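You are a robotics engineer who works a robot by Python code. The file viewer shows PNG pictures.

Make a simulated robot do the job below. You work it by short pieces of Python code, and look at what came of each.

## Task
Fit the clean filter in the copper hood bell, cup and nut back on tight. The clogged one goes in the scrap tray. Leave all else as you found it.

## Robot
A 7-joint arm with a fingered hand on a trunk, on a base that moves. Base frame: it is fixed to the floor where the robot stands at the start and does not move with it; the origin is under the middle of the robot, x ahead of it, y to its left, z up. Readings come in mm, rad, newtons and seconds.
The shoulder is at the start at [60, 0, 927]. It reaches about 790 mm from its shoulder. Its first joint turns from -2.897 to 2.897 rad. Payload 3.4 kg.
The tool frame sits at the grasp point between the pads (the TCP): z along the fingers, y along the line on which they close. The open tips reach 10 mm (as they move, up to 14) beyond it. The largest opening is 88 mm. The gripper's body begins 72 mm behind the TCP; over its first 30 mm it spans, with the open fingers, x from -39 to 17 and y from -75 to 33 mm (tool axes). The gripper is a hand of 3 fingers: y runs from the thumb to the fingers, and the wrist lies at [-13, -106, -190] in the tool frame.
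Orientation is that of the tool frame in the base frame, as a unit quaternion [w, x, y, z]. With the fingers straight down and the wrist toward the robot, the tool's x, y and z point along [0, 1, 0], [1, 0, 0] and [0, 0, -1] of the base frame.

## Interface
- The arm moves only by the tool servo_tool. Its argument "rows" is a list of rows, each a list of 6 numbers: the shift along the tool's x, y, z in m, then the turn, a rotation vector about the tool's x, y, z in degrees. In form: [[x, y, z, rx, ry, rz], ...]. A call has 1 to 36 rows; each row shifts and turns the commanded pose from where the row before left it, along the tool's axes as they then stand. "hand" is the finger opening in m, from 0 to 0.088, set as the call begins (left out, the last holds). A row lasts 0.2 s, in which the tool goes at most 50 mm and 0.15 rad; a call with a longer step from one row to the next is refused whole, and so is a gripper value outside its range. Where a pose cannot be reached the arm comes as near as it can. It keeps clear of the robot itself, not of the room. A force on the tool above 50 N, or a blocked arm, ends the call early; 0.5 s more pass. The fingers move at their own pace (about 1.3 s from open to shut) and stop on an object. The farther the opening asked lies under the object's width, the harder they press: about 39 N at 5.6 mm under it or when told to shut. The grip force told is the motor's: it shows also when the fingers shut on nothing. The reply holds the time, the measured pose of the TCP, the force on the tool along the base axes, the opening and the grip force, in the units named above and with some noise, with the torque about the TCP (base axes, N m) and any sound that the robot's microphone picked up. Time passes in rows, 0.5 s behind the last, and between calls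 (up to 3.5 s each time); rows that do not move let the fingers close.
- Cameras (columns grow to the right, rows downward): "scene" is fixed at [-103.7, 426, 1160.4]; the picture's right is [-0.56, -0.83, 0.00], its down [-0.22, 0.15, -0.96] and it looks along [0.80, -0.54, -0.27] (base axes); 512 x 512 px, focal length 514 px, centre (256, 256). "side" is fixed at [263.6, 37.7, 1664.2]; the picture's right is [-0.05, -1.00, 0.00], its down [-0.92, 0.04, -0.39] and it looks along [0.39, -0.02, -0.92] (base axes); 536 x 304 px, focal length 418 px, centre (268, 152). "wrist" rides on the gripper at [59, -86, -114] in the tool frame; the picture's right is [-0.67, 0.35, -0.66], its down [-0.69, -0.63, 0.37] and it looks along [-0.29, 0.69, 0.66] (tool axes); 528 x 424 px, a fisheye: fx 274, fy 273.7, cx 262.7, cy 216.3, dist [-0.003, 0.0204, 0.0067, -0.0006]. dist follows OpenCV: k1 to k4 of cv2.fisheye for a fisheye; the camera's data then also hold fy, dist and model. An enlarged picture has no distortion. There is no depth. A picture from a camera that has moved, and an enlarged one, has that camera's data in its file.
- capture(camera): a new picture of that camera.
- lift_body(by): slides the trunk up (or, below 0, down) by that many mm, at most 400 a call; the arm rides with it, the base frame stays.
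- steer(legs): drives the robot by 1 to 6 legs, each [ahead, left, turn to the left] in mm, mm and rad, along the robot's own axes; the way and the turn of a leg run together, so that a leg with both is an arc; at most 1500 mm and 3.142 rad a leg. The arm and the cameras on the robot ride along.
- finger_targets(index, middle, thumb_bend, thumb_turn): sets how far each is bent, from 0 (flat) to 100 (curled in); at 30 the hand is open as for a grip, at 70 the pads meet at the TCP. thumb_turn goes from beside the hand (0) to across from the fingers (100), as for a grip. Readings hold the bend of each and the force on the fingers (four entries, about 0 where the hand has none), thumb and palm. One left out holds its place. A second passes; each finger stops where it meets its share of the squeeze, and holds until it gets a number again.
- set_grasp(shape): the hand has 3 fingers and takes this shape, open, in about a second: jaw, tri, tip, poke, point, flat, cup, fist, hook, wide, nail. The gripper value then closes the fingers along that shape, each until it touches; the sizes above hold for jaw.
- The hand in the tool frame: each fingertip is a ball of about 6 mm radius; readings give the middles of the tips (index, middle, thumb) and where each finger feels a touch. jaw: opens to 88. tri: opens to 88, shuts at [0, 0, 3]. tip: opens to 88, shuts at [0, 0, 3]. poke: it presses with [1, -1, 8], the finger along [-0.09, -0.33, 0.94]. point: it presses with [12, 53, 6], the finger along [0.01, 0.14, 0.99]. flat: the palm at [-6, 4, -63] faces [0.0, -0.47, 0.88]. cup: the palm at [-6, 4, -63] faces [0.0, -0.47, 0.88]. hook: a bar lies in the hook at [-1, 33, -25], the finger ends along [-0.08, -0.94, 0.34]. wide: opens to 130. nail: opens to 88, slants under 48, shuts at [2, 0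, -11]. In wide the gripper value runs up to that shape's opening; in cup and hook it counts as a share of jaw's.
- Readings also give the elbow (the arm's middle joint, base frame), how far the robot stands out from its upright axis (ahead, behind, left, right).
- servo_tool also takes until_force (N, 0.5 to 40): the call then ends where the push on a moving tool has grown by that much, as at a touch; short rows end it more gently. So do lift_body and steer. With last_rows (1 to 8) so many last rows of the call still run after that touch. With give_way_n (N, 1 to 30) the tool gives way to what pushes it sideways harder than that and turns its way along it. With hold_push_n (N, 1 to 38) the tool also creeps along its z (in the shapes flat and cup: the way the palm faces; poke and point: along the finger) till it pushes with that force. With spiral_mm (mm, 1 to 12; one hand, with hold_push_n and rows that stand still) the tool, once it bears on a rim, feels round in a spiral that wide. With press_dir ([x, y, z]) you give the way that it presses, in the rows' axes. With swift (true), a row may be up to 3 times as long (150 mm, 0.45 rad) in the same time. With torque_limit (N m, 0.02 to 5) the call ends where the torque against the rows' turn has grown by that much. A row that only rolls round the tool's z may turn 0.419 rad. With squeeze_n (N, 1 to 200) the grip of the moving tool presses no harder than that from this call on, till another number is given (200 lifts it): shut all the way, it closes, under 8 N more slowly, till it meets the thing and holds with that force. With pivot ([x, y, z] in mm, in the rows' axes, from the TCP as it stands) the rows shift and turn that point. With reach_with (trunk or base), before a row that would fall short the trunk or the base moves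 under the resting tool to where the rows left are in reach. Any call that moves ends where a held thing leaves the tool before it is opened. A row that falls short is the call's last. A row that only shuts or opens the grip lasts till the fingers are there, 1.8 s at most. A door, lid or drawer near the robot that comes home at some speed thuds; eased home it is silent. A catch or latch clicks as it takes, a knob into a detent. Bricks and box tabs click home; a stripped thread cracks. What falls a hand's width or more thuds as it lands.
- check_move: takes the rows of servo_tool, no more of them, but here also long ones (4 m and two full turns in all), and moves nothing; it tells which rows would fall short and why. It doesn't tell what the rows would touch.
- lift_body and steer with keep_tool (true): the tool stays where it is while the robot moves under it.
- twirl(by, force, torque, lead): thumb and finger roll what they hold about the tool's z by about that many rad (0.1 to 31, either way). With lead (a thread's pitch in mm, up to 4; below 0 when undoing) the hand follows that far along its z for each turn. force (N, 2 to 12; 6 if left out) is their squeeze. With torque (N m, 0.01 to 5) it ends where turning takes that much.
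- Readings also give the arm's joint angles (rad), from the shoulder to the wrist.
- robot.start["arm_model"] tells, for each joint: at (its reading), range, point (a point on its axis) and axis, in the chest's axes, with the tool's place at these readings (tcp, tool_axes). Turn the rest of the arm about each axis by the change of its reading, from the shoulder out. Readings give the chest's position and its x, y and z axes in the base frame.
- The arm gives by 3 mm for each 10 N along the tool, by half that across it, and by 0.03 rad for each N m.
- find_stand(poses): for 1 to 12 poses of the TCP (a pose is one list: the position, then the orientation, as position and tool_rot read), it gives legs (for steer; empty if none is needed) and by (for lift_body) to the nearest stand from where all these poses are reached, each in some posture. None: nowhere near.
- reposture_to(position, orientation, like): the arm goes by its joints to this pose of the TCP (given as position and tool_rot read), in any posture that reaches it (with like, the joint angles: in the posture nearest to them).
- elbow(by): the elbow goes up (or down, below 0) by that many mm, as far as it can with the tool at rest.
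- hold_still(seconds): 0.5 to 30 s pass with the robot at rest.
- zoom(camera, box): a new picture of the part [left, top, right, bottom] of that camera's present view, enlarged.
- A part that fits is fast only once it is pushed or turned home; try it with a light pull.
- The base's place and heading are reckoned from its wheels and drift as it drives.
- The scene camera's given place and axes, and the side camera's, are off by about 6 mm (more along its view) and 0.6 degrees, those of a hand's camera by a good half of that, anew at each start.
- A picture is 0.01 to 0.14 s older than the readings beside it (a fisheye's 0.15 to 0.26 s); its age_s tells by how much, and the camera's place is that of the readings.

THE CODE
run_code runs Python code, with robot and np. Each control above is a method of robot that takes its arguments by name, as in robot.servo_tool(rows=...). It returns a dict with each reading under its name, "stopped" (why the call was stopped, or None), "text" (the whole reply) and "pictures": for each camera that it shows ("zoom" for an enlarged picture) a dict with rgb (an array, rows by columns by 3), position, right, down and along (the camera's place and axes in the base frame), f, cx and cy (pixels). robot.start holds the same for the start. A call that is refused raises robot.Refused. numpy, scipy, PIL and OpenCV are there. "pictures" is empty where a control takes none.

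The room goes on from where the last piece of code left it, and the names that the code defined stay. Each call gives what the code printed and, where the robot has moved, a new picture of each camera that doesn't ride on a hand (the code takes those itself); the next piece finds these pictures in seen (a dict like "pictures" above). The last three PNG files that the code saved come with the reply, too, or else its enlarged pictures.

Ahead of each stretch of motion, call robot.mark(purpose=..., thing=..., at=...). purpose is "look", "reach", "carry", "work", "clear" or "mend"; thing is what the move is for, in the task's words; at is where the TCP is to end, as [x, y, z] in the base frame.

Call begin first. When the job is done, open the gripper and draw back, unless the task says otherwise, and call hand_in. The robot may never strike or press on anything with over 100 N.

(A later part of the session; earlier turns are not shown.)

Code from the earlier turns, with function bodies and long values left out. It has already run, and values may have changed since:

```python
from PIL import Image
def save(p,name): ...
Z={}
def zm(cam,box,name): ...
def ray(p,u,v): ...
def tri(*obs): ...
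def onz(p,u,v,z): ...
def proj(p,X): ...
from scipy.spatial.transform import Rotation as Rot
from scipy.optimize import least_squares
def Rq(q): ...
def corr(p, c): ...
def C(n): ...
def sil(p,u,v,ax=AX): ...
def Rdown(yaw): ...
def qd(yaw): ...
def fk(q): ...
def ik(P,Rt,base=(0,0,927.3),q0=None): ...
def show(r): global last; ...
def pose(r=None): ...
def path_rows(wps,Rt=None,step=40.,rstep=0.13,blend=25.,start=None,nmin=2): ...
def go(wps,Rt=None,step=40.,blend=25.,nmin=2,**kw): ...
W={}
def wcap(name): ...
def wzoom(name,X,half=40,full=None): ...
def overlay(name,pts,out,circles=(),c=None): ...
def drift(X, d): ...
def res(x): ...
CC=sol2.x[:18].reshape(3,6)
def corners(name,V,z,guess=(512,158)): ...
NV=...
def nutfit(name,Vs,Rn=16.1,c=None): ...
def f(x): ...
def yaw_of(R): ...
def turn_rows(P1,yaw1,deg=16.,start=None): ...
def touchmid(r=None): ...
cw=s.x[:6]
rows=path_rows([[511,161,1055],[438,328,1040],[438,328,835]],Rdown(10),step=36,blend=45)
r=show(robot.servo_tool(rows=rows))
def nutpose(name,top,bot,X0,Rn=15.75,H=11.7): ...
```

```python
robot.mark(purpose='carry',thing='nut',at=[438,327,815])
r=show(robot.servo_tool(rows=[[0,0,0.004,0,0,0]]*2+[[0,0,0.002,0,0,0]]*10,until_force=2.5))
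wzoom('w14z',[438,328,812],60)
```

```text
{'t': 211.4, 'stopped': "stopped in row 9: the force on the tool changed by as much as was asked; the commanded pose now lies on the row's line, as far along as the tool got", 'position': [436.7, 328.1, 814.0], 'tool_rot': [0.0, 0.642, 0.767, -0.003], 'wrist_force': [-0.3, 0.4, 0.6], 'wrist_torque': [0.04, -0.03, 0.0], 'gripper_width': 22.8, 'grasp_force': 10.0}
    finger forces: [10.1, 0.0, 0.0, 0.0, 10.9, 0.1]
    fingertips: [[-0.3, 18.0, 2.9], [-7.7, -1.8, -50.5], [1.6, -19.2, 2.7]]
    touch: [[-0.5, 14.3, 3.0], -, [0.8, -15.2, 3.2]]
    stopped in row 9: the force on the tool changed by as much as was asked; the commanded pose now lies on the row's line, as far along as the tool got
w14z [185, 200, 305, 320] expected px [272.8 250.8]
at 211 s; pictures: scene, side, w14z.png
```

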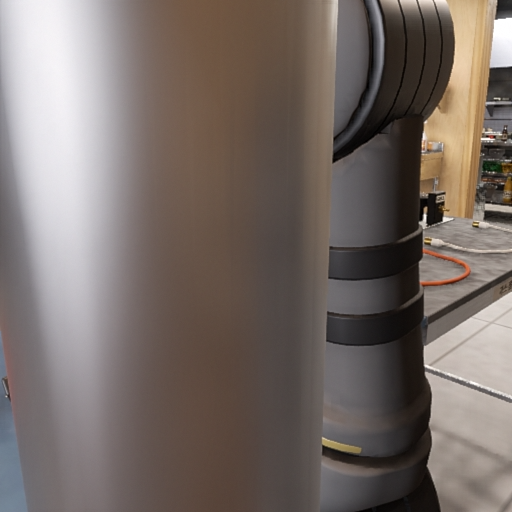

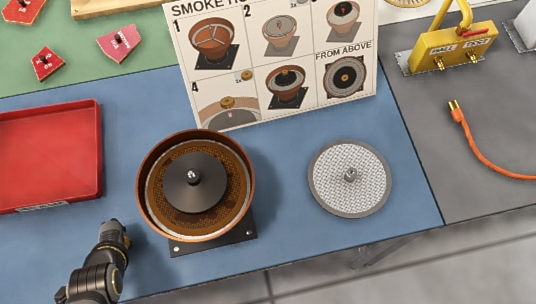

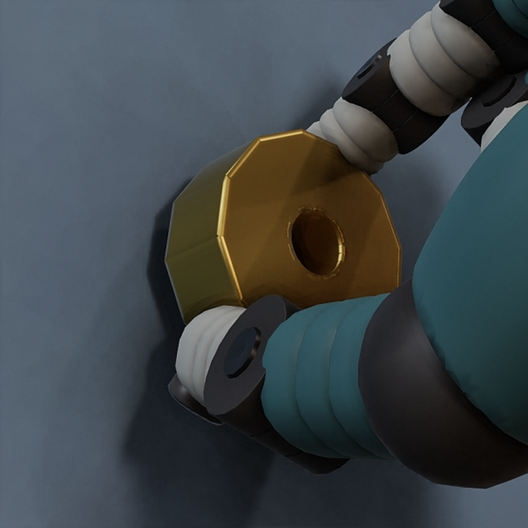

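```python
NUTSPOT=pose()
robot.mark(purpose='clear',thing='nut',at=[437,328,860])
r=show(robot.servo_tool(rows=[[0]*6]*2+[[0,0,-0.004,0,0,0],[0,0,-0.012,0,0,0],[0,0,-0.02,0,0,0]],hand=0.046))
wzoom('w15z',[437,328,819],45)
robot.mark(purpose='reach',thing='cup',at=[511.5,160.7,1045])
go([[437,328,1040],[511.5,160.7,1045]],Rdown(0),blend=70)
r=show(robot.set_grasp(shape='tri'))
wzoom('w16z',[511.5,160.7,1000],45)
```

```text
{'t': 214.0, 'stopped': None, 'position': [437.0, 328.5, 851.7], 'tool_rot': [0.0, 0.642, 0.767, -0.003], 'wrist_force': [-0.1, 1.0, 0.2], 'wrist_torque': [0.01, -0.02, 0.02], 'gripper_width': 47.4, 'grasp_force': 0.1}
    finger forces: [0.1, 0.0, 0.0, 0.0, 0.1, 0.0]
    fingertips: [[-0.3, 28.6, 3.2], [-7.1, -3.0, -39.7], [1.5, -29.9, 2.2]]
w15z [172, 228, 262, 318] expected px [283.3 248.7]
{'t': 216.8, 'stopped': None, 'position': [512.1, 158.0, 1045.4], 'tool_rot': [0.002, 0.706, 0.708, 0.001], 'wrist_force': [-0.8, 0.1, -0.6], 'wrist_torque': [0.0, -0.02, 0.0], 'gripper_width': 47.4, 'grasp_force': 0.0}
    finger forces: [0.1, 0.1, 0.0, 0.0, 0.0, 0.0]
    fingertips: [[-0.3, 28.6, 3.2], [-7.1, -3.0, -39.7], [1.5, -29.9, 2.2]]
{'t': 217.7, 'stopped': None, 'position': [512.0, 158.2, 1045.5], 'tool_rot': [0.002, 0.706, 0.708, 0.001], 'wrist_force': [0.6, 0.3, 0.0], 'wrist_torque': [-0.03, -0.02, -0.01], 'gripper_width': 84.1, 'grasp_force': 0.0}
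    finger forces: [0.0, 0.1, 0.0, 0.0, 0.0, 0.0]
    fingertips: [[7.7, 50.0, 2.1], [-8.2, 45.8, 4.2], [-0.8, -50.7, 1.2]]
w16z [159, 232, 249, 322] expected px [283.  247.9]
at 219 s; pictures: scene, side, w15z.png, w16z.png
```

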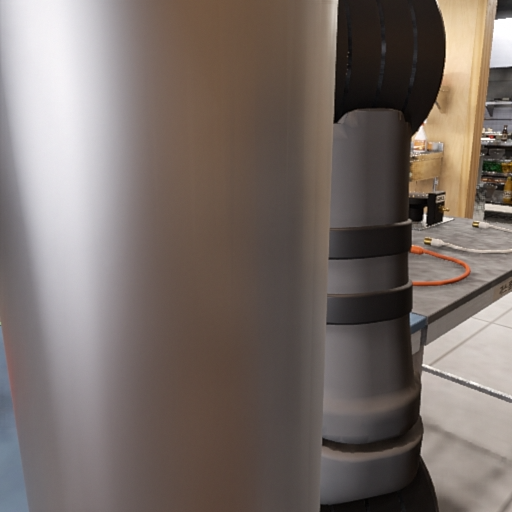

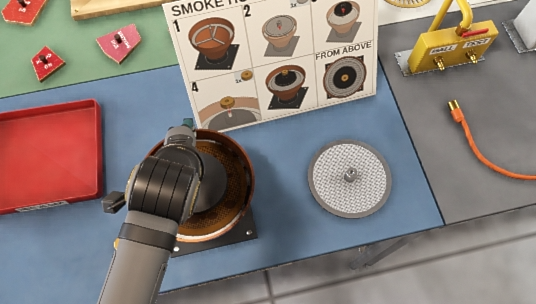

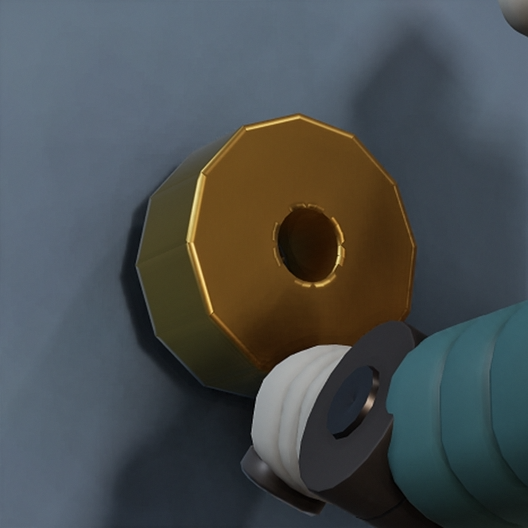

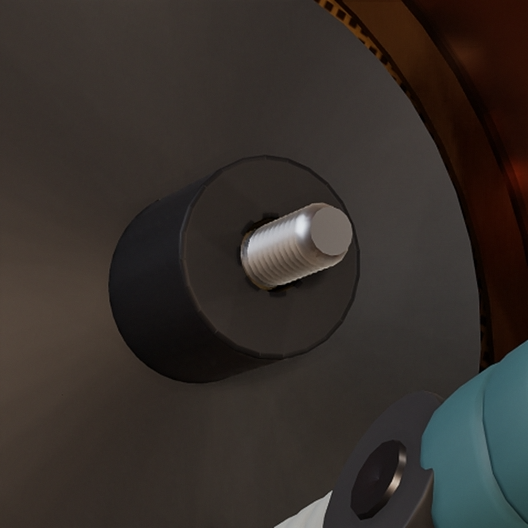

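```python
def circfit(name,pts,r=None,z=None,guess=None):
    p=C(name)
    def g(x):
        zz=x[2] if z is None else z;rr=x[2] if r is None else r
        Q=np.array([(lambda o,d:(o+d*(zz-o[2])/d[2])[:2])(*ray(p,*v)) for v in pts])
        return np.linalg.norm(Q-x[:2],axis=1)-rr
    g0=onz(p,*np.mean(pts,0),z or guess)
    s=least_squares(g,[g0[0],g0[1],guess if z is None else 12]);return s.x.round(2),s.fun.round(1)
hub=[(265,155),(225,166),(192,199),(180,248),(190,298),(225,343),(275,359),(320,344),(349,310),(360,262),(335,192),(300,164)]
print(circfit('w16z',hub,z=997.5),circfit('w16z',hub,r=12.9,guess=997))
for z in (1009,1011,1013,1015): print(onz(C('w16z'),332,231,z))
nutpose('w15z',[(299,114),(245,128),(202,173),(188,244),(210,315),(352,135),(395,185),(415,247),(407,311)],[(149,200),(136,265),(156,336),(203,386)],onz(C('w15z'),308,245,819))
```

```text
(array([511.32, 160.47,  12.92]), array([ 0.1, -0. ,  0.1, -0.1, -0.1,  0.1,  0. , -0.1, -0. ,  0.1, -0. ,
       -0.1])) (array([511.21, 160.54, 997.71]), array([ 0.1, -0. ,  0.1, -0.1, -0.1,  0.1,  0. , -0.1, -0. ,  0.1, -0. ,
       -0.1]))
[ 512.7  159.5 1009. ]
[ 511.5  160.3 1011. ]
[ 510.3  161.  1013. ]
[ 509.2  161.7 1015. ]
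w15z top [437.  327.2 823.5] tool [-1.2 -0.1 28.2] axis [ 0.014 -0.008  1.   ] axis in tool [-0.015  0.007 -1.   ] rms 0.8
at 219 s; pictures: none, as the robot has not moved
```

```python
robot.mark(purpose='reach',thing='cup',at=[511.3,160.5,991])
go([[511.3,160.5,1025],[511.3,160.5,991.5]],Rdown(0),step=18,hand=0.044)
r=show(robot.servo_tool(rows=[[0]*6]*4,hand=0.0,squeeze_n=15))
wzoom('w17z',[511.5,160.7,992],55)
```

```text
{'t': 221.3, 'stopped': None, 'position': [511.5, 162.1, 992.0], 'tool_rot': [-0.001, 0.709, 0.705, 0.0], 'wrist_force': [0.0, 0.3, -0.2], 'wrist_torque': [0.01, 0.01, 0.0], 'gripper_width': 43.4, 'grasp_force': 0.0}
    finger forces: [0.0, 0.0, 0.0, 0.0, 0.0, 0.0]
    fingertips: [[7.2, 27.1, 4.1], [-7.2, 27.9, 2.5], [0.1, -27.7, 3.2]]
{'t': 223.3, 'stopped': None, 'position': [511.6, 162.2, 991.9], 'tool_rot': [-0.002, 0.709, 0.705, 0.001], 'wrist_force': [-0.6, 0.8, -0.2], 'wrist_torque': [0.01, -0.02, 0.0], 'gripper_width': 14.5, 'grasp_force': 15.0}
    mean force: [0.17, 0.0, 0.17]
    finger forces: [6.4, 7.5, 0.0, 0.0, 14.3, 0.1]
    fingertips: [[7.0, 11.6, 4.9], [-8.0, 13.8, 2.5], [0.1, -16.4, 2.0]]
    touch: [[5.3, 9.5, 4.4], [-6.8, 11.0, 3.1], [0.3, -11.9, 2.5]]
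w17z [195, 205, 305, 315] expected px [272.3 255.1]
at 223 s; pictures: scene, side, w17z.png
```

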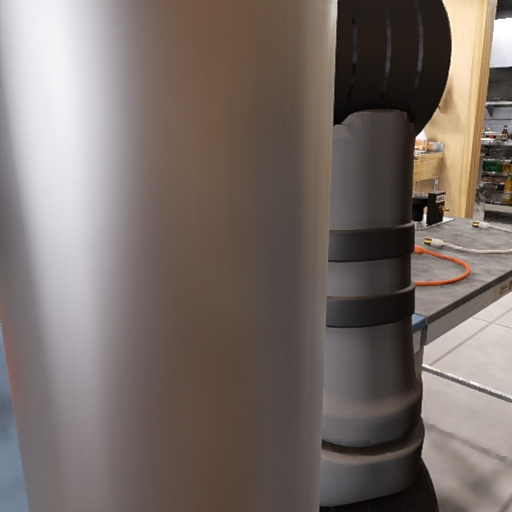

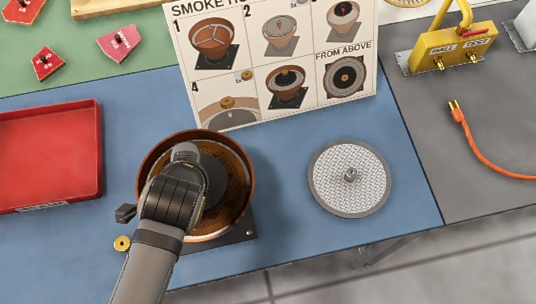

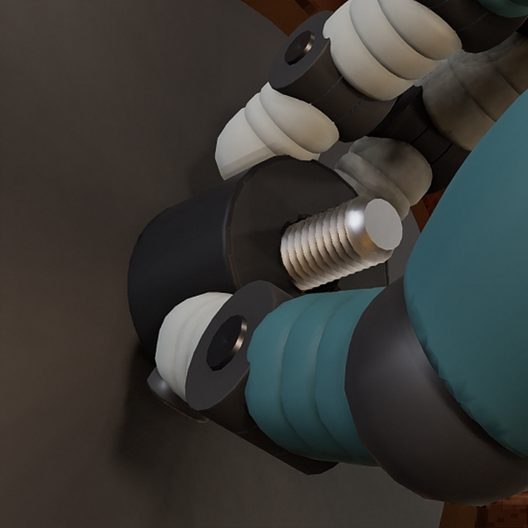

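```python
CUP_ON=pose()
robot.mark(purpose='carry',thing='cup',at=[450,440,840])
r=show(robot.servo_tool(rows=[[0,0,-d/1000,0,0,0] for d in (3,6,8,9,10,12,14,10)]))
wzoom('w18z',[511.5,160.7,1060],70)
```

```text
{'t': 225.4, 'stopped': None, 'position': [510.9, 162.4, 1063.4], 'tool_rot': [-0.002, 0.709, 0.705, -0.001], 'wrist_force': [-1.1, -0.1, -1.1], 'wrist_torque': [0.05, 0.0, -0.04], 'gripper_width': 14.4, 'grasp_force': 15.1}
    finger forces: [6.4, 7.7, 0.1, 0.0, 14.4, 0.1]
    fingertips: [[8.0, 10.8, 3.3], [-8.0, 13.8, 2.5], [0.1, -16.4, 2.0]]
    touch: [[6.1, 7.9, 3.2], [-7.0, 10.8, 3.2], [0.6, -12.1, 3.3]]
w18z [174, 194, 314, 334] expected px [272.7 249. ]
at 225 s; pictures: scene, side, w18z.png
```

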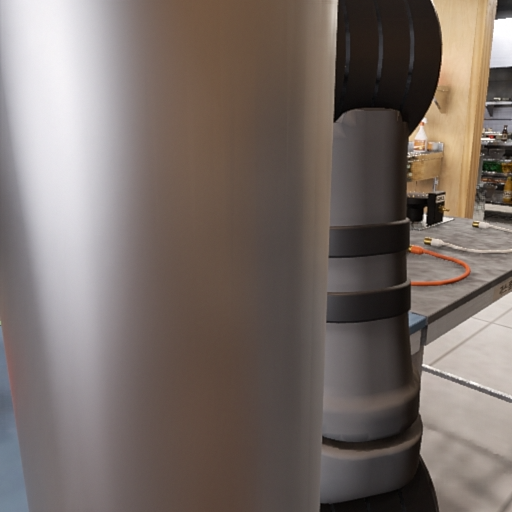

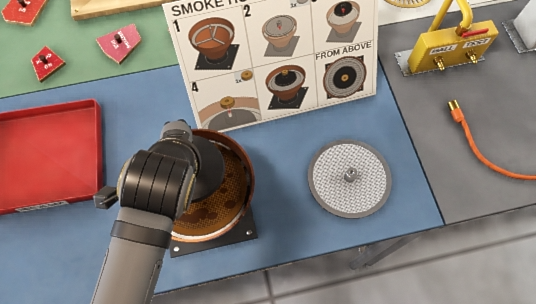

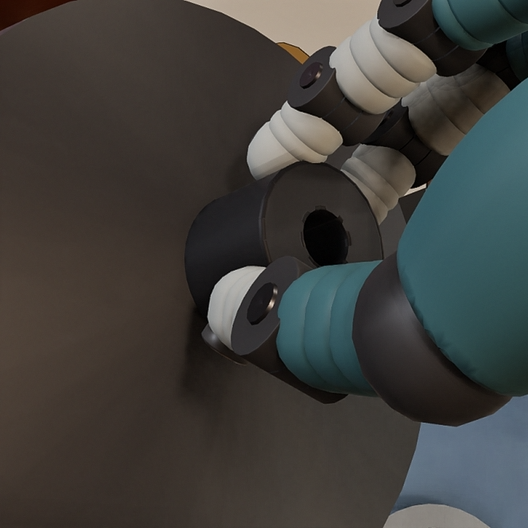

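```python
robot.mark(purpose='carry',thing='cup',at=[448,445,839])
go([[495,250,1068],[448,445,1040],[448,445,856]],Rdown(15),step=36,blend=70)
r=show(robot.servo_tool(rows=[[0,0,0.004,0,0,0]]*2+[[0,0,0.002,0,0,0]]*9,until_force=3))
wcap('w19')
```

```text
{'t': 229.0, 'stopped': None, 'position': [446.9, 444.9, 855.7], 'tool_rot': [0.001, 0.607, 0.794, 0.002], 'wrist_force': [0.2, -0.7, -0.8], 'wrist_torque': [-0.04, 0.0, 0.02], 'gripper_width': 14.8, 'grasp_force': 15.0}
    finger forces: [6.8, 8.4, 0.0, 0.0, 14.5, 0.0]
    fingertips: [[7.0, 11.1, 3.2], [-8.0, 13.8, 2.5], [0.1, -16.4, 2.0]]
    touch: [[4.9, 7.9, 2.9], [-7.9, 10.6, 3.1], [-0.2, -12.8, 3.1]]
{'t': 231.4, 'stopped': "stopped in row 9: the force on the tool changed by as much as was asked; the commanded pose now lies on the row's line, as far along as the tool got", 'position': [447.7, 445.2, 839.2], 'tool_rot': [0.001, 0.607, 0.794, 0.001], 'wrist_force': [0.5, -0.5, 0.2], 'wrist_torque': [-0.02, 0.01, 0.03], 'gripper_width': 15.0, 'grasp_force': 14.6}
    finger forces: [6.9, 8.6, 0.1, 0.0, 14.8, 0.0]
    fingertips: [[6.0, 10.1, 2.8], [-8.0, 13.8, 2.5], [0.1, -16.4, 2.0]]
    touch: [[4.8, 8.0, 2.5], [-7.6, 11.5, 3.0], [-1.1, -13.8, 1.8]]
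    stopped in row 9: the force on the tool changed by as much as was asked; the commanded pose now lies on the row's line, as far along as the tool got
at 231 s; pictures: scene, side, w19.png
```

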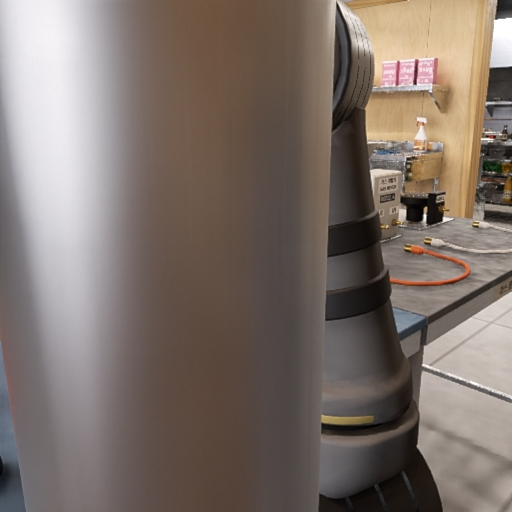

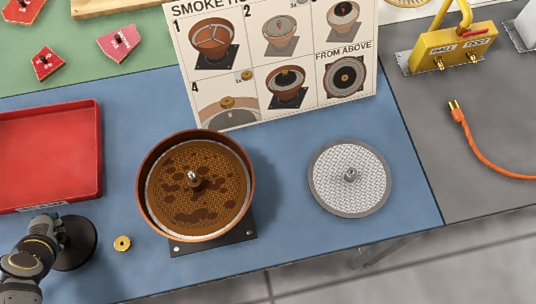

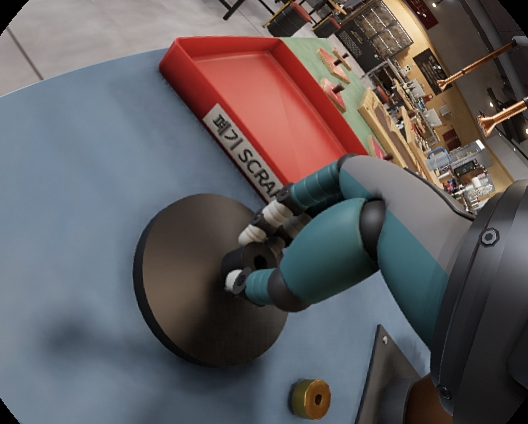

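```python
CUPSPOT=pose()
zm('side',[135,140,255,210],'t_old')
zm('wrist',[145,10,345,210],'w19t');W['w19t']=pose()
robot.mark(purpose='clear',thing='cup',at=[448,445,880])
r=show(robot.servo_tool(rows=[[0]*6]*3+[[0,0,-0.004,0,0,0],[0,0,-0.012,0,0,0],[0,0,-0.02,0,0,0]],hand=0.046))
robot.mark(purpose='reach',thing='clogged filter',at=[511.3,160.5,1040])
go([[448,440,1045],[511.3,160.5,1040]],Rdown(0),blend=110)
wzoom('w20z',[511.3,160.5,985],50)
```

```text
{'t': 234.5, 'stopped': None, 'position': [447.1, 444.6, 875.5], 'tool_rot': [0.001, 0.607, 0.794, 0.001], 'wrist_force': [1.7, 1.1, -0.1], 'wrist_torque': [-0.02, 0.02, 0.01], 'gripper_width': 43.1, 'grasp_force': 0.0}
    finger forces: [0.1, 0.0, 0.0, 0.0, 0.0, 0.0]
    fingertips: [[6.5, 27.7, 2.7], [-6.7, 28.7, 3.0], [0.3, -29.1, 3.4]]
{'t': 237.7, 'stopped': None, 'position': [510.7, 163.6, 1040.0], 'tool_rot': [0.001, 0.707, 0.707, -0.001], 'wrist_force': [-0.1, -0.4, 0.3], 'wrist_torque': [0.02, -0.01, 0.01], 'gripper_width': 43.4, 'grasp_force': 0.1}
    finger forces: [0.0, 0.0, 0.1, 0.0, 0.0, 0.1]
    fingertips: [[7.4, 30.0, 3.3], [-6.7, 28.7, 3.0], [0.3, -29.1, 3.4]]
w20z [153, 231, 253, 331] expected px [287.3 245.1]
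at 238 s; pictures: scene, side, t_old.png, w19t.png, w20z.png
```

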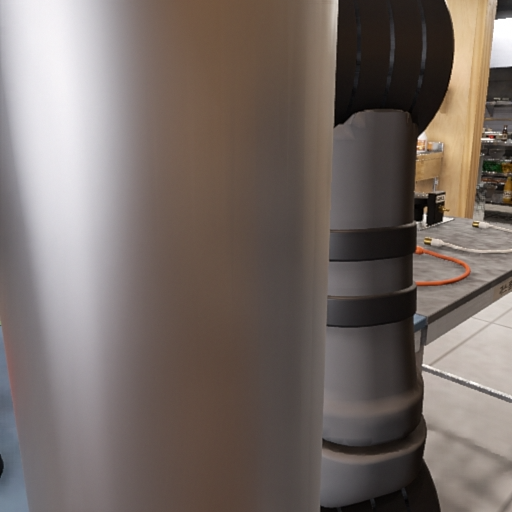

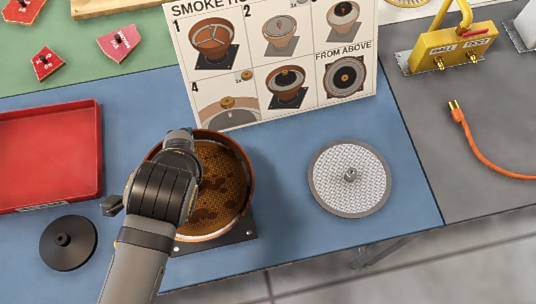

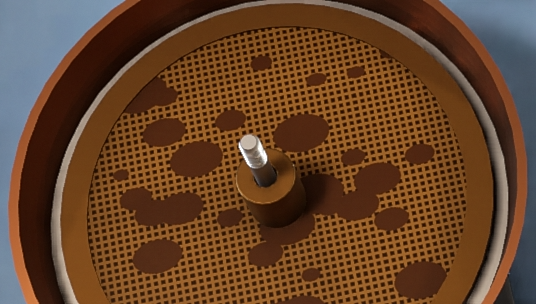

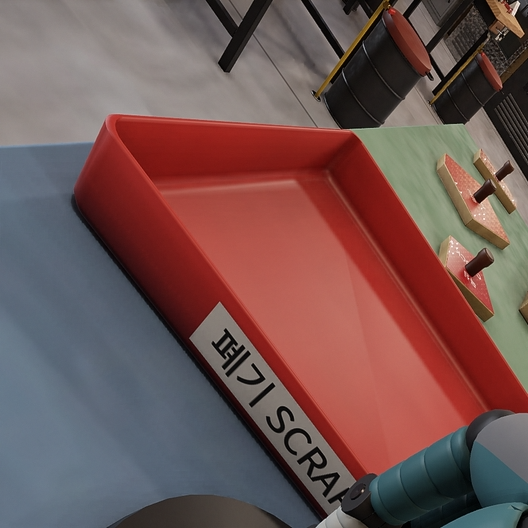

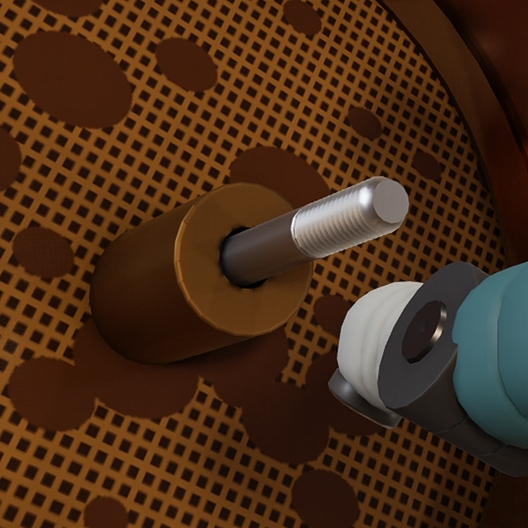

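```python
wzoom('w21z',[511.3,160.5,985],50)
hub=[(243,183),(207,193),(182,222),(174,260),(184,298),(212,327),(252,337),(287,323),(308,295),(283,198)]
print(circfit('w20z',hub,r=11.9,guess=972)[0]);
for z in (970,972,974,976): print(circfit('w20z',hub,z=z)[0])
print(onz(C('w20z'),391,202,1011.3))
print('tray far-left',tri((C('w19t'),355,132),(C('w2tray'),222,245)))
print('near-left bottom',onz(C('w19t'),73,197,802))
for z in (826,830,834): print(z,'NL',onz(C('w19t'),110,117,z),'FL',onz(C('w19t'),355,132,z),'NR',onz(C('w2tray'),262,490,z),'FR',onz(C('w2tray'),408,412,z),'FL',onz(C('w2tray'),222,245,z))
```

```text
w21z [153, 231, 253, 331] expected px [287.3 245.1]
[511.78 160.64 972.35]
[512.91 159.89  12.05]
[511.94 160.53  11.92]
[510.98 161.17  11.79]
[510.02 161.81  11.66]
[ 512.2  160.3 1011.3]
tray far-left (array([732.3, 647. , 839.3]), [0.6, 0.6])
near-left bottom [514.7 619.6 802. ]
826 NL [531.  633.7 826. ] FL [774.8 665.5 826. ] NR [546.9 390.1 826. ] FR [771.5 420.1 826. ] FL [745.1 665.5 826. ]
830 NL [525.4 628.8 830. ] FL [761.5 659.6 830. ] NR [545.5 388.1 830. ] FR [767.5 417.7 830. ] FL [741.3 660.2 830. ]
834 NL [519.7 623.9 834. ] FL [748.2 653.7 834. ] NR [544.1 386.  834. ] FR [763.5 415.3 834. ] FL [737.6 655.  834. ]
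at 238 s; pictures: w21z.png
```

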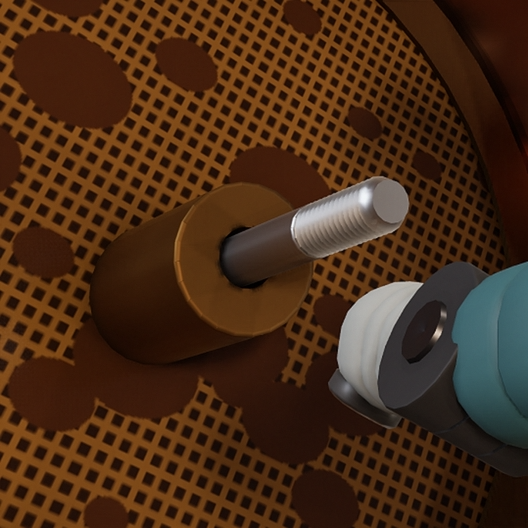

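```python
robot.mark(purpose='reach',thing='clogged filter',at=[511.5,160.6,966])
go([[511.5,161,1020],[511.5,161,966]],Rdown(0),step=22,hand=0.044)
r=show(robot.servo_tool(rows=[[0]*6]*4,hand=0.0,squeeze_n=20))
wzoom('w22z',[511.5,160.7,972],60)
```

```text
{'t': 239.4, 'stopped': None, 'position': [511.8, 158.5, 965.0], 'tool_rot': [0.001, 0.708, 0.706, 0.0], 'wrist_force': [0.8, -0.1, 0.0], 'wrist_torque': [-0.02, -0.05, -0.01], 'gripper_width': 43.2, 'grasp_force': 0.0}
    finger forces: [0.0, 0.0, 0.0, 0.1, 0.0, 0.0]
    fingertips: [[6.9, 27.3, 2.7], [-6.8, 27.4, 4.0], [0.3, -29.1, 3.4]]
{'t': 241.3, 'stopped': None, 'position': [511.7, 158.4, 964.7], 'tool_rot': [0.001, 0.708, 0.706, 0.0], 'wrist_force': [-0.2, 0.0, 0.5], 'wrist_torque': [-0.02, 0.0, 0.01], 'gripper_width': 13.7, 'grasp_force': 20.1}
    mean force: [0.01, 0.2, 0.14]
    finger forces: [9.2, 11.0, 0.0, 0.0, 19.0, 0.0]
    fingertips: [[6.8, 12.2, 2.7], [-7.0, 11.3, 3.5], [0.7, -15.7, 3.3]]
    touch: [[6.1, 9.2, 3.1], [-5.9, 8.1, 2.9], [0.1, -12.6, 2.6]]
w22z [193, 196, 313, 316] expected px [270.9 252.2]
at 241 s; pictures: scene, side, w22z.png
```

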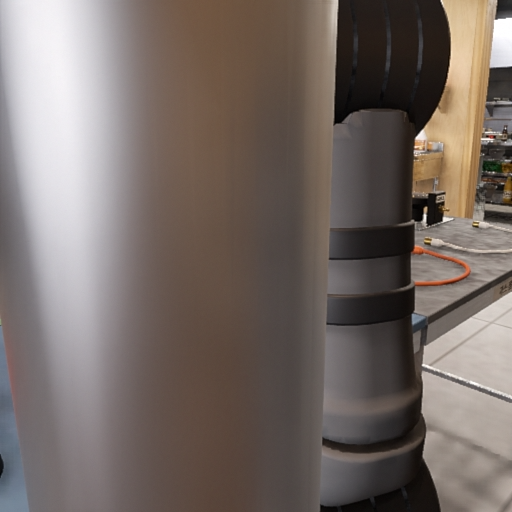

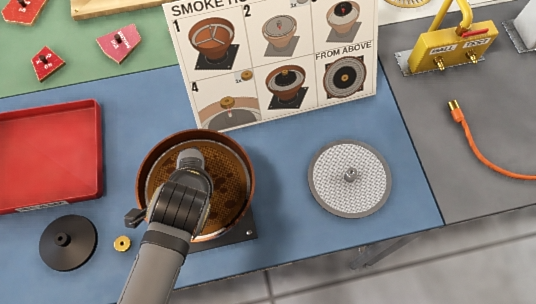

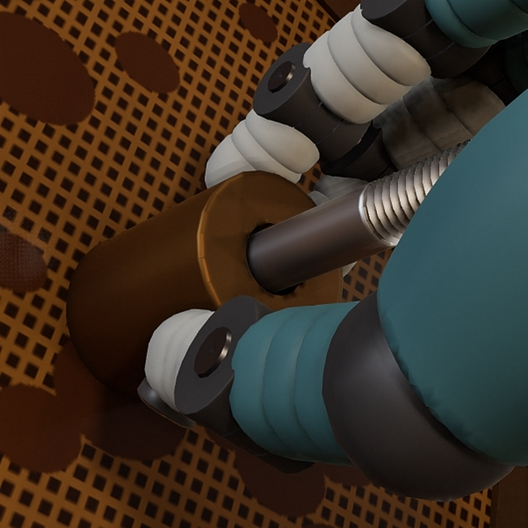

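```python
OLD_ON=pose()
robot.mark(purpose='carry',thing='clogged filter',at=[637,516,836])
r=show(robot.servo_tool(rows=[[0,0,-d/1000,0,0,0] for d in (2,5,8,10,11,12,12,12,12,8)]+[[0]*6]*2))
wcap('w23');wzoom('w23z',[511.5,160.7,1060],60)
```

```text
{'t': 244.2, 'stopped': None, 'position': [512.6, 158.2, 1057.6], 'tool_rot': [0.001, 0.708, 0.706, 0.0], 'wrist_force': [-0.3, 0.0, -1.5], 'wrist_torque': [-0.02, -0.01, -0.01], 'gripper_width': 12.7, 'grasp_force': 19.6}
    mean force: [-0.1, 0.19, -1.99]
    finger forces: [12.0, 10.9, 0.0, 0.0, 19.0, 0.0]
    fingertips: [[8.6, 11.1, 2.5], [-8.0, 11.1, 4.7], [-1.7, -15.5, 2.5]]
    touch: [[5.7, 9.3, 3.3], [-5.8, 8.7, 5.6], [-0.9, -12.2, 1.5]]
w23z [187, 198, 307, 318] expected px [271.6 253.4]
at 244 s; pictures: scene, side, w23.png, w23z.png
```

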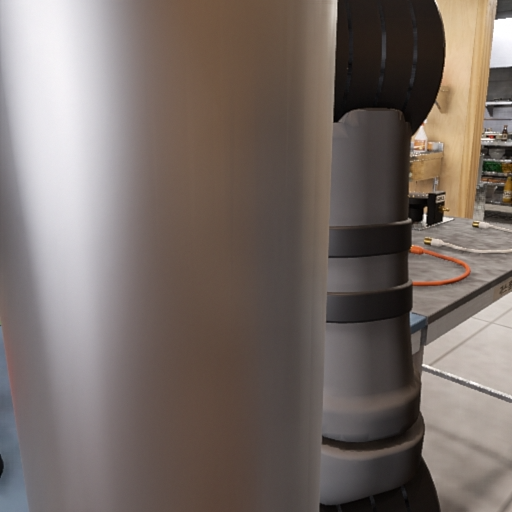

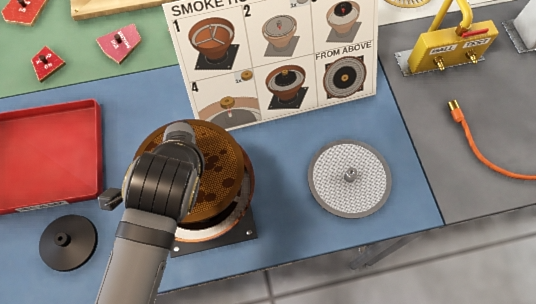

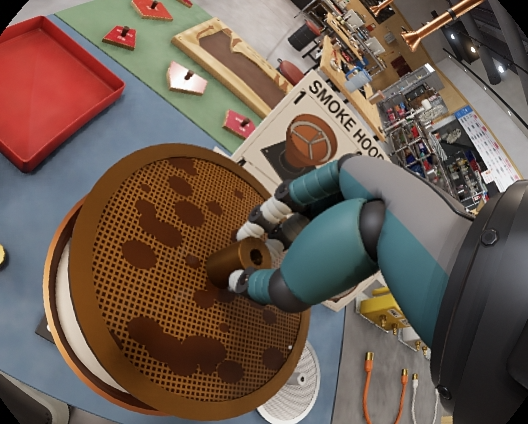

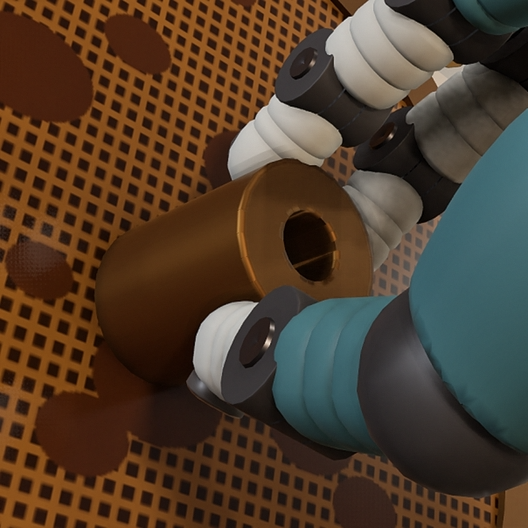

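```python
im=Image.fromarray(Z['w23']['rgb']).crop((50,130,330,424)).resize((1120,1176),Image.BICUBIC);im.save('a.png')
hub=[(285,159),(255,172),(239,205),(241,250),(258,290),(320,168),(350,197),(369,240),(372,280)]
print(circfit('w23z',hub,r=11.9,guess=1065)[0])
```

```text
[ 517.04  156.68 1060.04]
at 244 s; pictures: a.png
```

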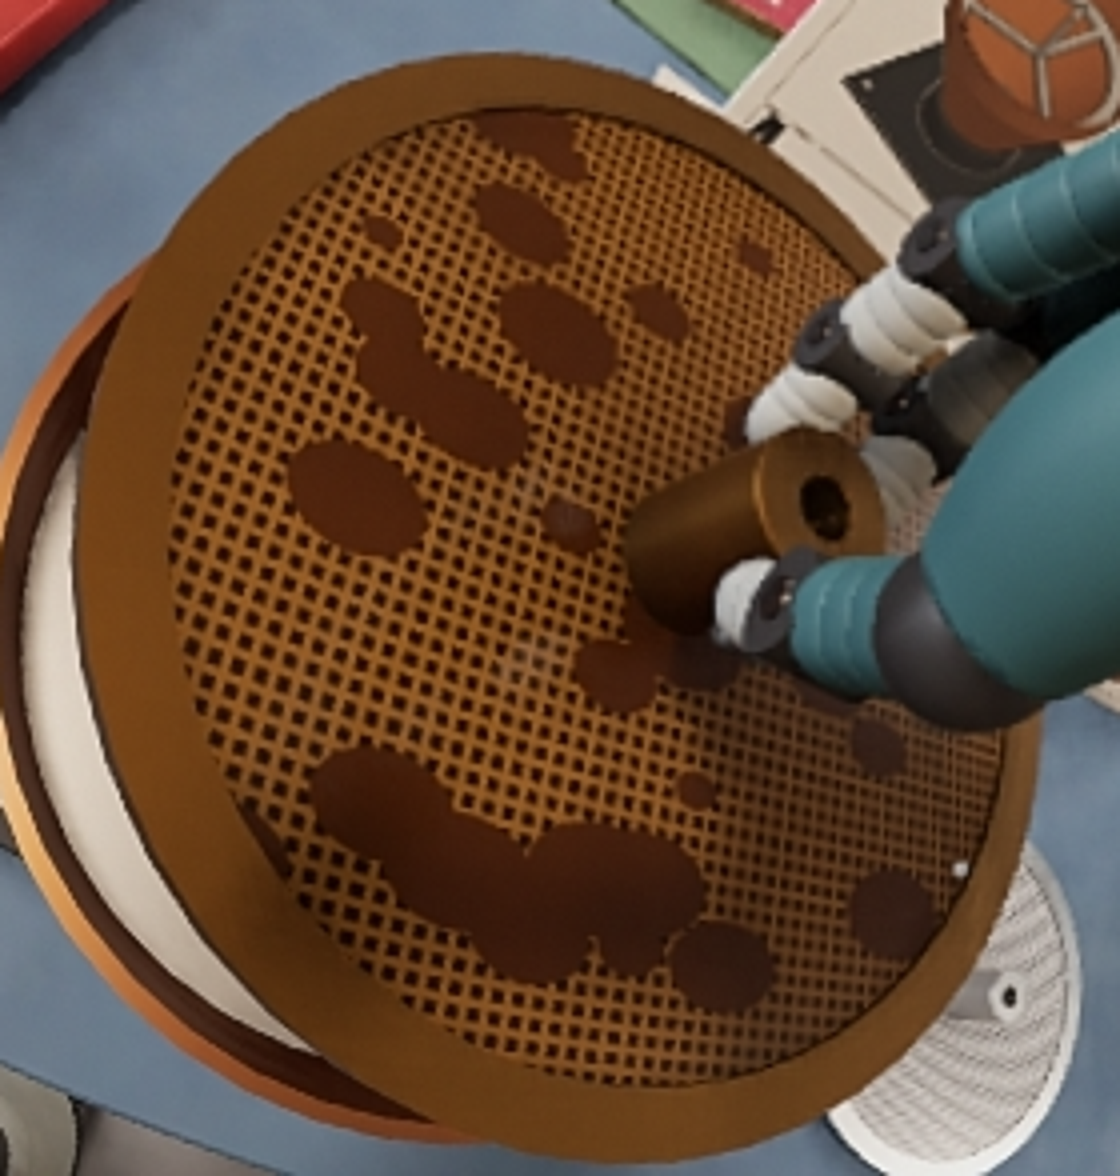

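```python
def discfit(name,sets,X0,free_r=False):
    # sets: list of (points, radius, height above the rim's top along the axis)
    p=C(name)
    def g(x):
        ax=Rot.from_rotvec([x[3],x[4],0]).apply([0,0,1]);r=[]
        for pts,rad,h in sets:
            c=x[:3]+ax*h
            for v in pts:
                o,d=ray(p,*v);Q=o+d*((c-o)@ax)/(d@ax);r.append(np.linalg.norm(Q-c)-rad)
        return np.array(r)
    s=least_squares(g,[*X0,0,0]);x=s.x;ax=Rot.from_rotvec([x[3],x[4],0]).apply([0,0,1]);P,R=W[name]
    print(name,'centre',x[:3].round(1),'tool',(R.T@(x[:3]-P)).round(1),'axis',ax.round(3),'rms',np.sqrt(np.mean(s.fun**2)).round(2))
    return x[:3],ax
def uncrop(pts,x0,y0,k): return [(x0+(u+.5)/k-.5,y0+(v+.5)/k-.5) for u,v in pts]
outer=uncrop([(500,53),(350,88),(230,163),(130,300),(80,480),(95,700),(170,870),(300,1030),(470,1135),(640,1163),(800,1120),(950,985),(1025,830),(1040,720),(860,240),(740,125),(620,68)],50,130,4)
discfit('w23',[(outer,90.3,0)],[512,158,1033])
inner=uncrop([(540,107),(400,132),(280,215),(195,355),(168,540),(205,740),(300,905),(450,1040),(640,1085),(800,1045),(940,910),(1000,740),(850,280),(700,145)],50,130,4)
for ri in (78,79,80): discfit('w23',[(outer,90.3,0),(inner,ri,0)],[512,158,1033])
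```

```text
w23 centre [ 512.   160.1 1033.5] tool [ 1.9 -0.6 24.1] axis [ 0.049 -0.049  0.998] rms 0.72
w23 centre [ 511.4  160.8 1034.2] tool [ 2.6 -1.3 23.4] axis [ 0.048 -0.05   0.998] rms 1.0
w23 centre [ 511.8  160.5 1033.6] tool [ 2.3 -0.8 24. ] axis [ 0.05  -0.05   0.997] rms 0.8
w23 centre [ 512.3  160.2 1033. ] tool [ 2.  -0.4 24.6] axis [ 0.051 -0.051  0.997] rms 0.91
at 244 s; pictures: none, as the robot has not moved
```

```python
rows=path_rows([[530,260,1060],[637,516,965],[637,516,888]],Rdown(26),step=32,blend=70)
print(len(rows),robot.check_move(rows=rows)['text'])
r=show(robot.servo_tool(rows=rows));print(r['joint angles'])
wcap('w24')
```

```text
17 every row is in reach
fingertips at the last pose, as now bent (base frame): [[643.0, 528.0, 887.0], [649.0, 514.0, 886.0], [623.0, 508.0, 888.0]]
{'t': 248.1, 'stopped': None, 'position': [637.1, 516.7, 887.6], 'tool_rot': [-0.001, 0.529, 0.848, 0.001], 'wrist_force': [-0.3, -0.1, -2.8], 'wrist_torque': [-0.02, 0.04, 0.0], 'gripper_width': 12.4, 'grasp_force': 19.9}
    finger forces: [14.3, 13.5, 0.1, 0.0, 18.9, 0.1]
    fingertips: [[6.7, 12.6, 3.9], [-9.1, 9.7, 2.7], [1.4, -14.5, 2.4]]
    touch: [[5.4, 9.7, 3.6], [-6.1, 9.4, 4.8], [-0.4, -11.9, 2.1]]
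[-0.311, 0.724, 0.274, 1.049, -0.262, 0.745, 0.134]
at 248 s; pictures: scene, side, w24.png
```

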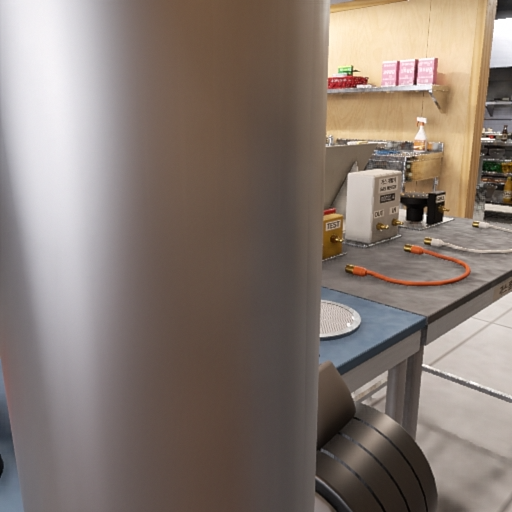

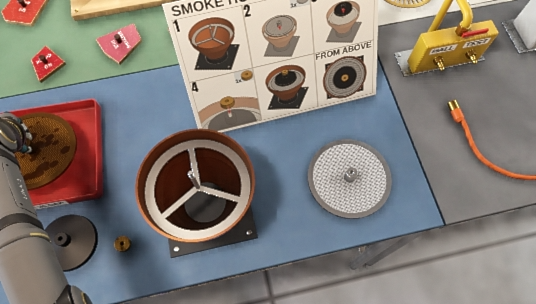

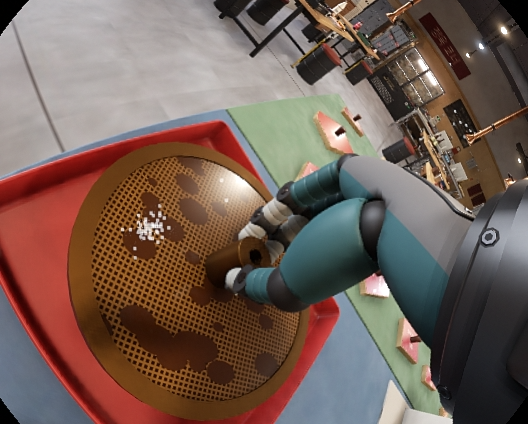

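```python
p=C('w24')
for n,uv in dict(FL=(223,121),FR=(339,309),near1=(0,283),near2=(96,423),left1=(0,179),left2=(120,140),right=(272,423)).items(): print(n,onz(p,*uv,838))
zm('side',[135,125,260,245],'t_empty')
```

```text
FL [731.4 643.6 838. ]
FR [762.9 416.5 838. ]
near1 [515.5 562.3 838. ]
near2 [527.4 474.8 838. ]
left1 [530.3 620.3 838. ]
left2 [618.  632.3 838. ]
right [623.4 393.3 838. ]
at 248 s; pictures: t_empty.png
```

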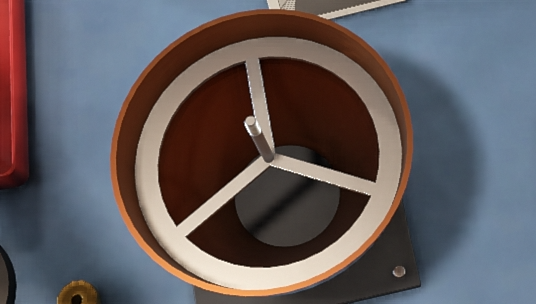

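```python
robot.mark(purpose='carry',thing='clogged filter',at=[637,516,837])
r=show(robot.servo_tool(rows=[[0,0,0.005,0,0,0]]*8+[[0,0,0.003,0,0,0]]*7,until_force=4))
wcap('w25')
```

```text
{'t': 251.5, 'stopped': "stopped in row 15: the force on the tool changed by as much as was asked; the commanded pose now lies on the row's line, as far along as the tool got", 'position': [636.2, 516.4, 839.1], 'tool_rot': [0.0, 0.53, 0.848, 0.001], 'wrist_force': [0.2, 0.8, -0.6], 'wrist_torque': [-0.01, -0.08, 0.03], 'gripper_width': 13.7, 'grasp_force': 20.1}
    finger forces: [15.8, 17.3, 0.1, 0.0, 19.6, 0.0]
    fingertips: [[6.0, 11.6, 2.8], [-9.1, 9.7, 2.7], [-1.5, -15.6, 2.3]]
    touch: [[4.4, 9.4, 3.4], [-5.5, 7.5, 6.8], [-1.3, -12.9, 1.7]]
    stopped in row 15: the force on the tool changed by as much as was asked; the commanded pose now lies on the row's line, as far along as the tool got
at 252 s; pictures: scene, side, w25.png
```

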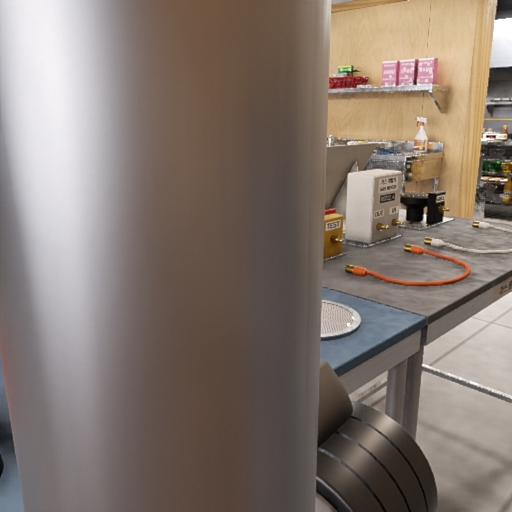

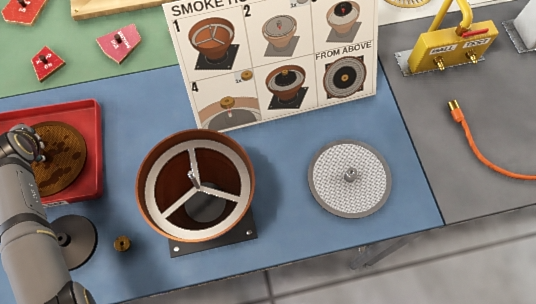

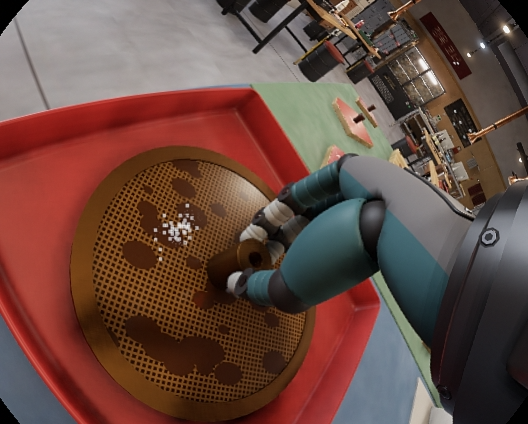

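```python
F0=onz(C('w2f'),243,227,839.5);print(F0)
robot.mark(purpose='clear',thing='clogged filter',at=[636,516,875])
r=show(robot.servo_tool(rows=[[0]*6]*3+[[0,0,-0.004,0,0,0],[0,0,-0.012,0,0,0],[0,0,-0.02,0,0,0]],hand=0.046))
rows=path_rows([[620,480,960],[530,290,1055],[520,20,1055],[F0[0],F0[1],940],[F0[0],F0[1],882]],Rdown(-28),step=44,blend=80)
print(len(rows),robot.check_move(rows=rows)['text'])
robot.mark(purpose='reach',thing='clean filter',at=[float(F0[0]),float(F0[1]),833])
r=show(robot.servo_tool(rows=rows+[[0]*6]));print(r['joint angles'])
wcap('w26');wzoom('w26z',[F0[0],F0[1],830],45)
```

```text
[ 561.5 -144.1  839.5]
{'t': 254.4, 'stopped': None, 'position': [637.2, 515.9, 872.9], 'tool_rot': [-0.001, 0.53, 0.848, 0.002], 'wrist_force': [-0.3, 1.0, 0.4], 'wrist_torque': [-0.02, -0.03, 0.01], 'gripper_width': 45.6, 'grasp_force': 0.0}
    finger forces: [0.0, 0.0, 0.1, 0.0, 0.0, 0.1]
    fingertips: [[7.1, 29.5, 3.6], [-7.1, 28.7, 3.6], [-1.0, -30.2, 1.7]]
22 every row is in reach
fingertips at the last pose, as now bent (base frame): [[591.0, -151.0, 878.0], [584.0, -164.0, 879.0], [535.0, -131.0, 880.0]]
{'t': 259.4, 'stopped': None, 'position': [562.6, -144.0, 882.1], 'tool_rot': [-0.002, 0.856, 0.517, 0.002], 'wrist_force': [-1.2, -0.2, 0.1], 'wrist_torque': [0.02, 0.0, -0.01], 'gripper_width': 45.6, 'grasp_force': 0.1}
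    finger forces: [0.0, 0.0, 0.0, 0.0, 0.1, 0.1]
    fingertips: [[7.1, 29.5, 3.6], [-7.1, 28.7, 3.6], [-1.0, -30.2, 1.7]]
[0.585, 0.695, -0.255, 1.112, 0.463, 0.761, -0.487]
w26z [158, 237, 248, 327] expected px [288.5 243.1]
at 259 s; pictures: scene, side, w26.png, w26z.png
```

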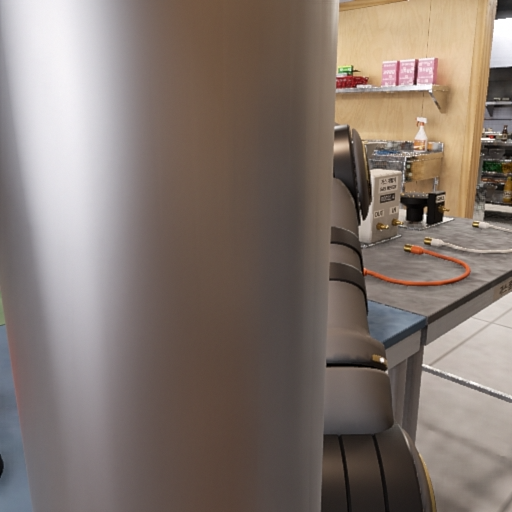

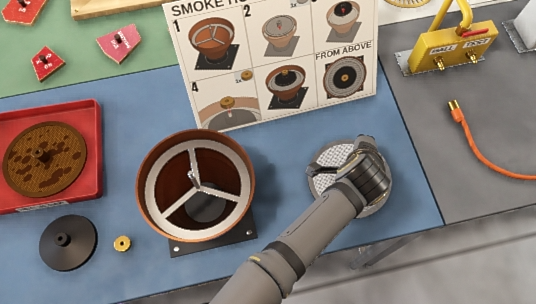

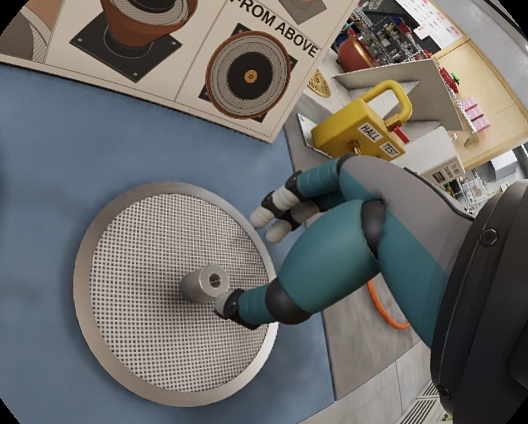

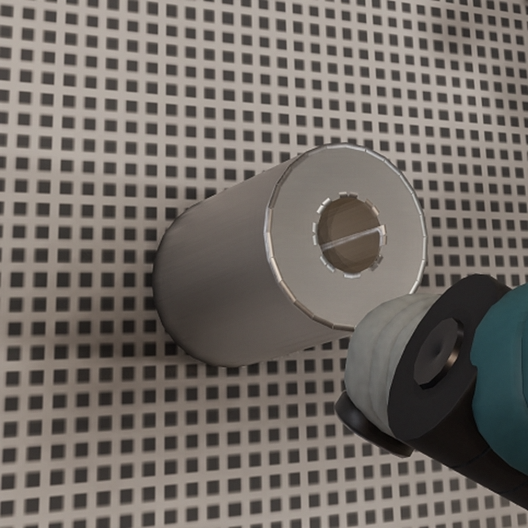

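```python
hub=[(340,143),(300,155),(272,190),(264,235),(275,280),(305,315),(345,331),(380,156),(410,187),(426,232),(424,275)]
print(circfit('w26z',hub,r=11.9,guess=840)[0])
for z in (837,839,841): print(circfit('w26z',hub,z=z)[0],onz(C('w26z'),349,234,z))
print(circfit('w26z',[(345,195),(325,203),(316,232),(325,262),(350,275),(375,265),(383,240),(372,206)],z=839)[0])
outer=[(168,182),(125,192),(92,222),(74,270),(80,325),(110,375),(150,401),(190,406),(235,393),(268,358),(278,325),(270,255),(245,216),(205,189)]
discfit('w26',[(outer,90.3,0)],[562,-146,808])
```

```text
[ 560.61 -146.42  841.31]
[ 561.95 -148.95   12.23] [ 562.1 -149.   837. ]
[ 561.33 -147.77   12.08] [ 561.5 -147.8  839. ]
[ 560.71 -146.6    11.92] [ 560.9 -146.6  841. ]
[ 561.47 -147.94    5.14]
w26 centre [ 560.9 -147.3  810. ] tool [-4.1  0.1 72.1] axis [-0.011  0.003  1.   ] rms 0.44
at 259 s; pictures: none, as the robot has not moved
```

```python
robot.mark(purpose='reach',thing='clean filter',at=[561,-147.2,833.3])
go([[561,-147.2,865],[561,-147.2,833.3]],Rdown(-28),step=18,hand=0.042)
r=show(robot.servo_tool(rows=[[0]*6]*4,hand=0.0,squeeze_n=16))
wcap('w27');wzoom('w27z',[561,-147.2,835],60)
```

```text
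{'t': 260.9, 'stopped': None, 'position': [561.1, -147.9, 833.8], 'tool_rot': [0.001, 0.857, 0.516, -0.002], 'wrist_force': [-1.0, 0.4, 0.4], 'wrist_torque': [0.03, 0.0, 0.0], 'gripper_width': 41.3, 'grasp_force': 0.0}
    finger forces: [0.0, 0.0, 0.0, 0.0, 0.1, 0.0]
    fingertips: [[7.2, 27.1, 4.7], [-6.7, 26.5, 3.6], [1.0, -26.6, 1.9]]
{'t': 263.1, 'stopped': None, 'position': [561.2, -147.8, 833.7], 'tool_rot': [0.001, 0.857, 0.516, -0.002], 'wrist_force': [0.9, -0.1, -0.1], 'wrist_torque': [-0.02, -0.03, 0.02], 'gripper_width': 13.8, 'grasp_force': 13.4}
    mean force: [0.17, -0.03, 0.25]
    finger forces: [8.0, 4.6, 0.0, 0.0, 12.1, 0.1]
    fingertips: [[8.4, 11.8, 3.7], [-7.7, 11.9, 3.2], [-0.1, -16.8, 2.7]]
    touch: [[7.2, 8.0, 4.5], [-5.3, 8.7, 4.0], [1.2, -12.7, 2.2]]
w27z [192, 200, 312, 320] expected px [268.4 253.5]
at 263 s; pictures: scene, side, w27.png, w27z.png
```

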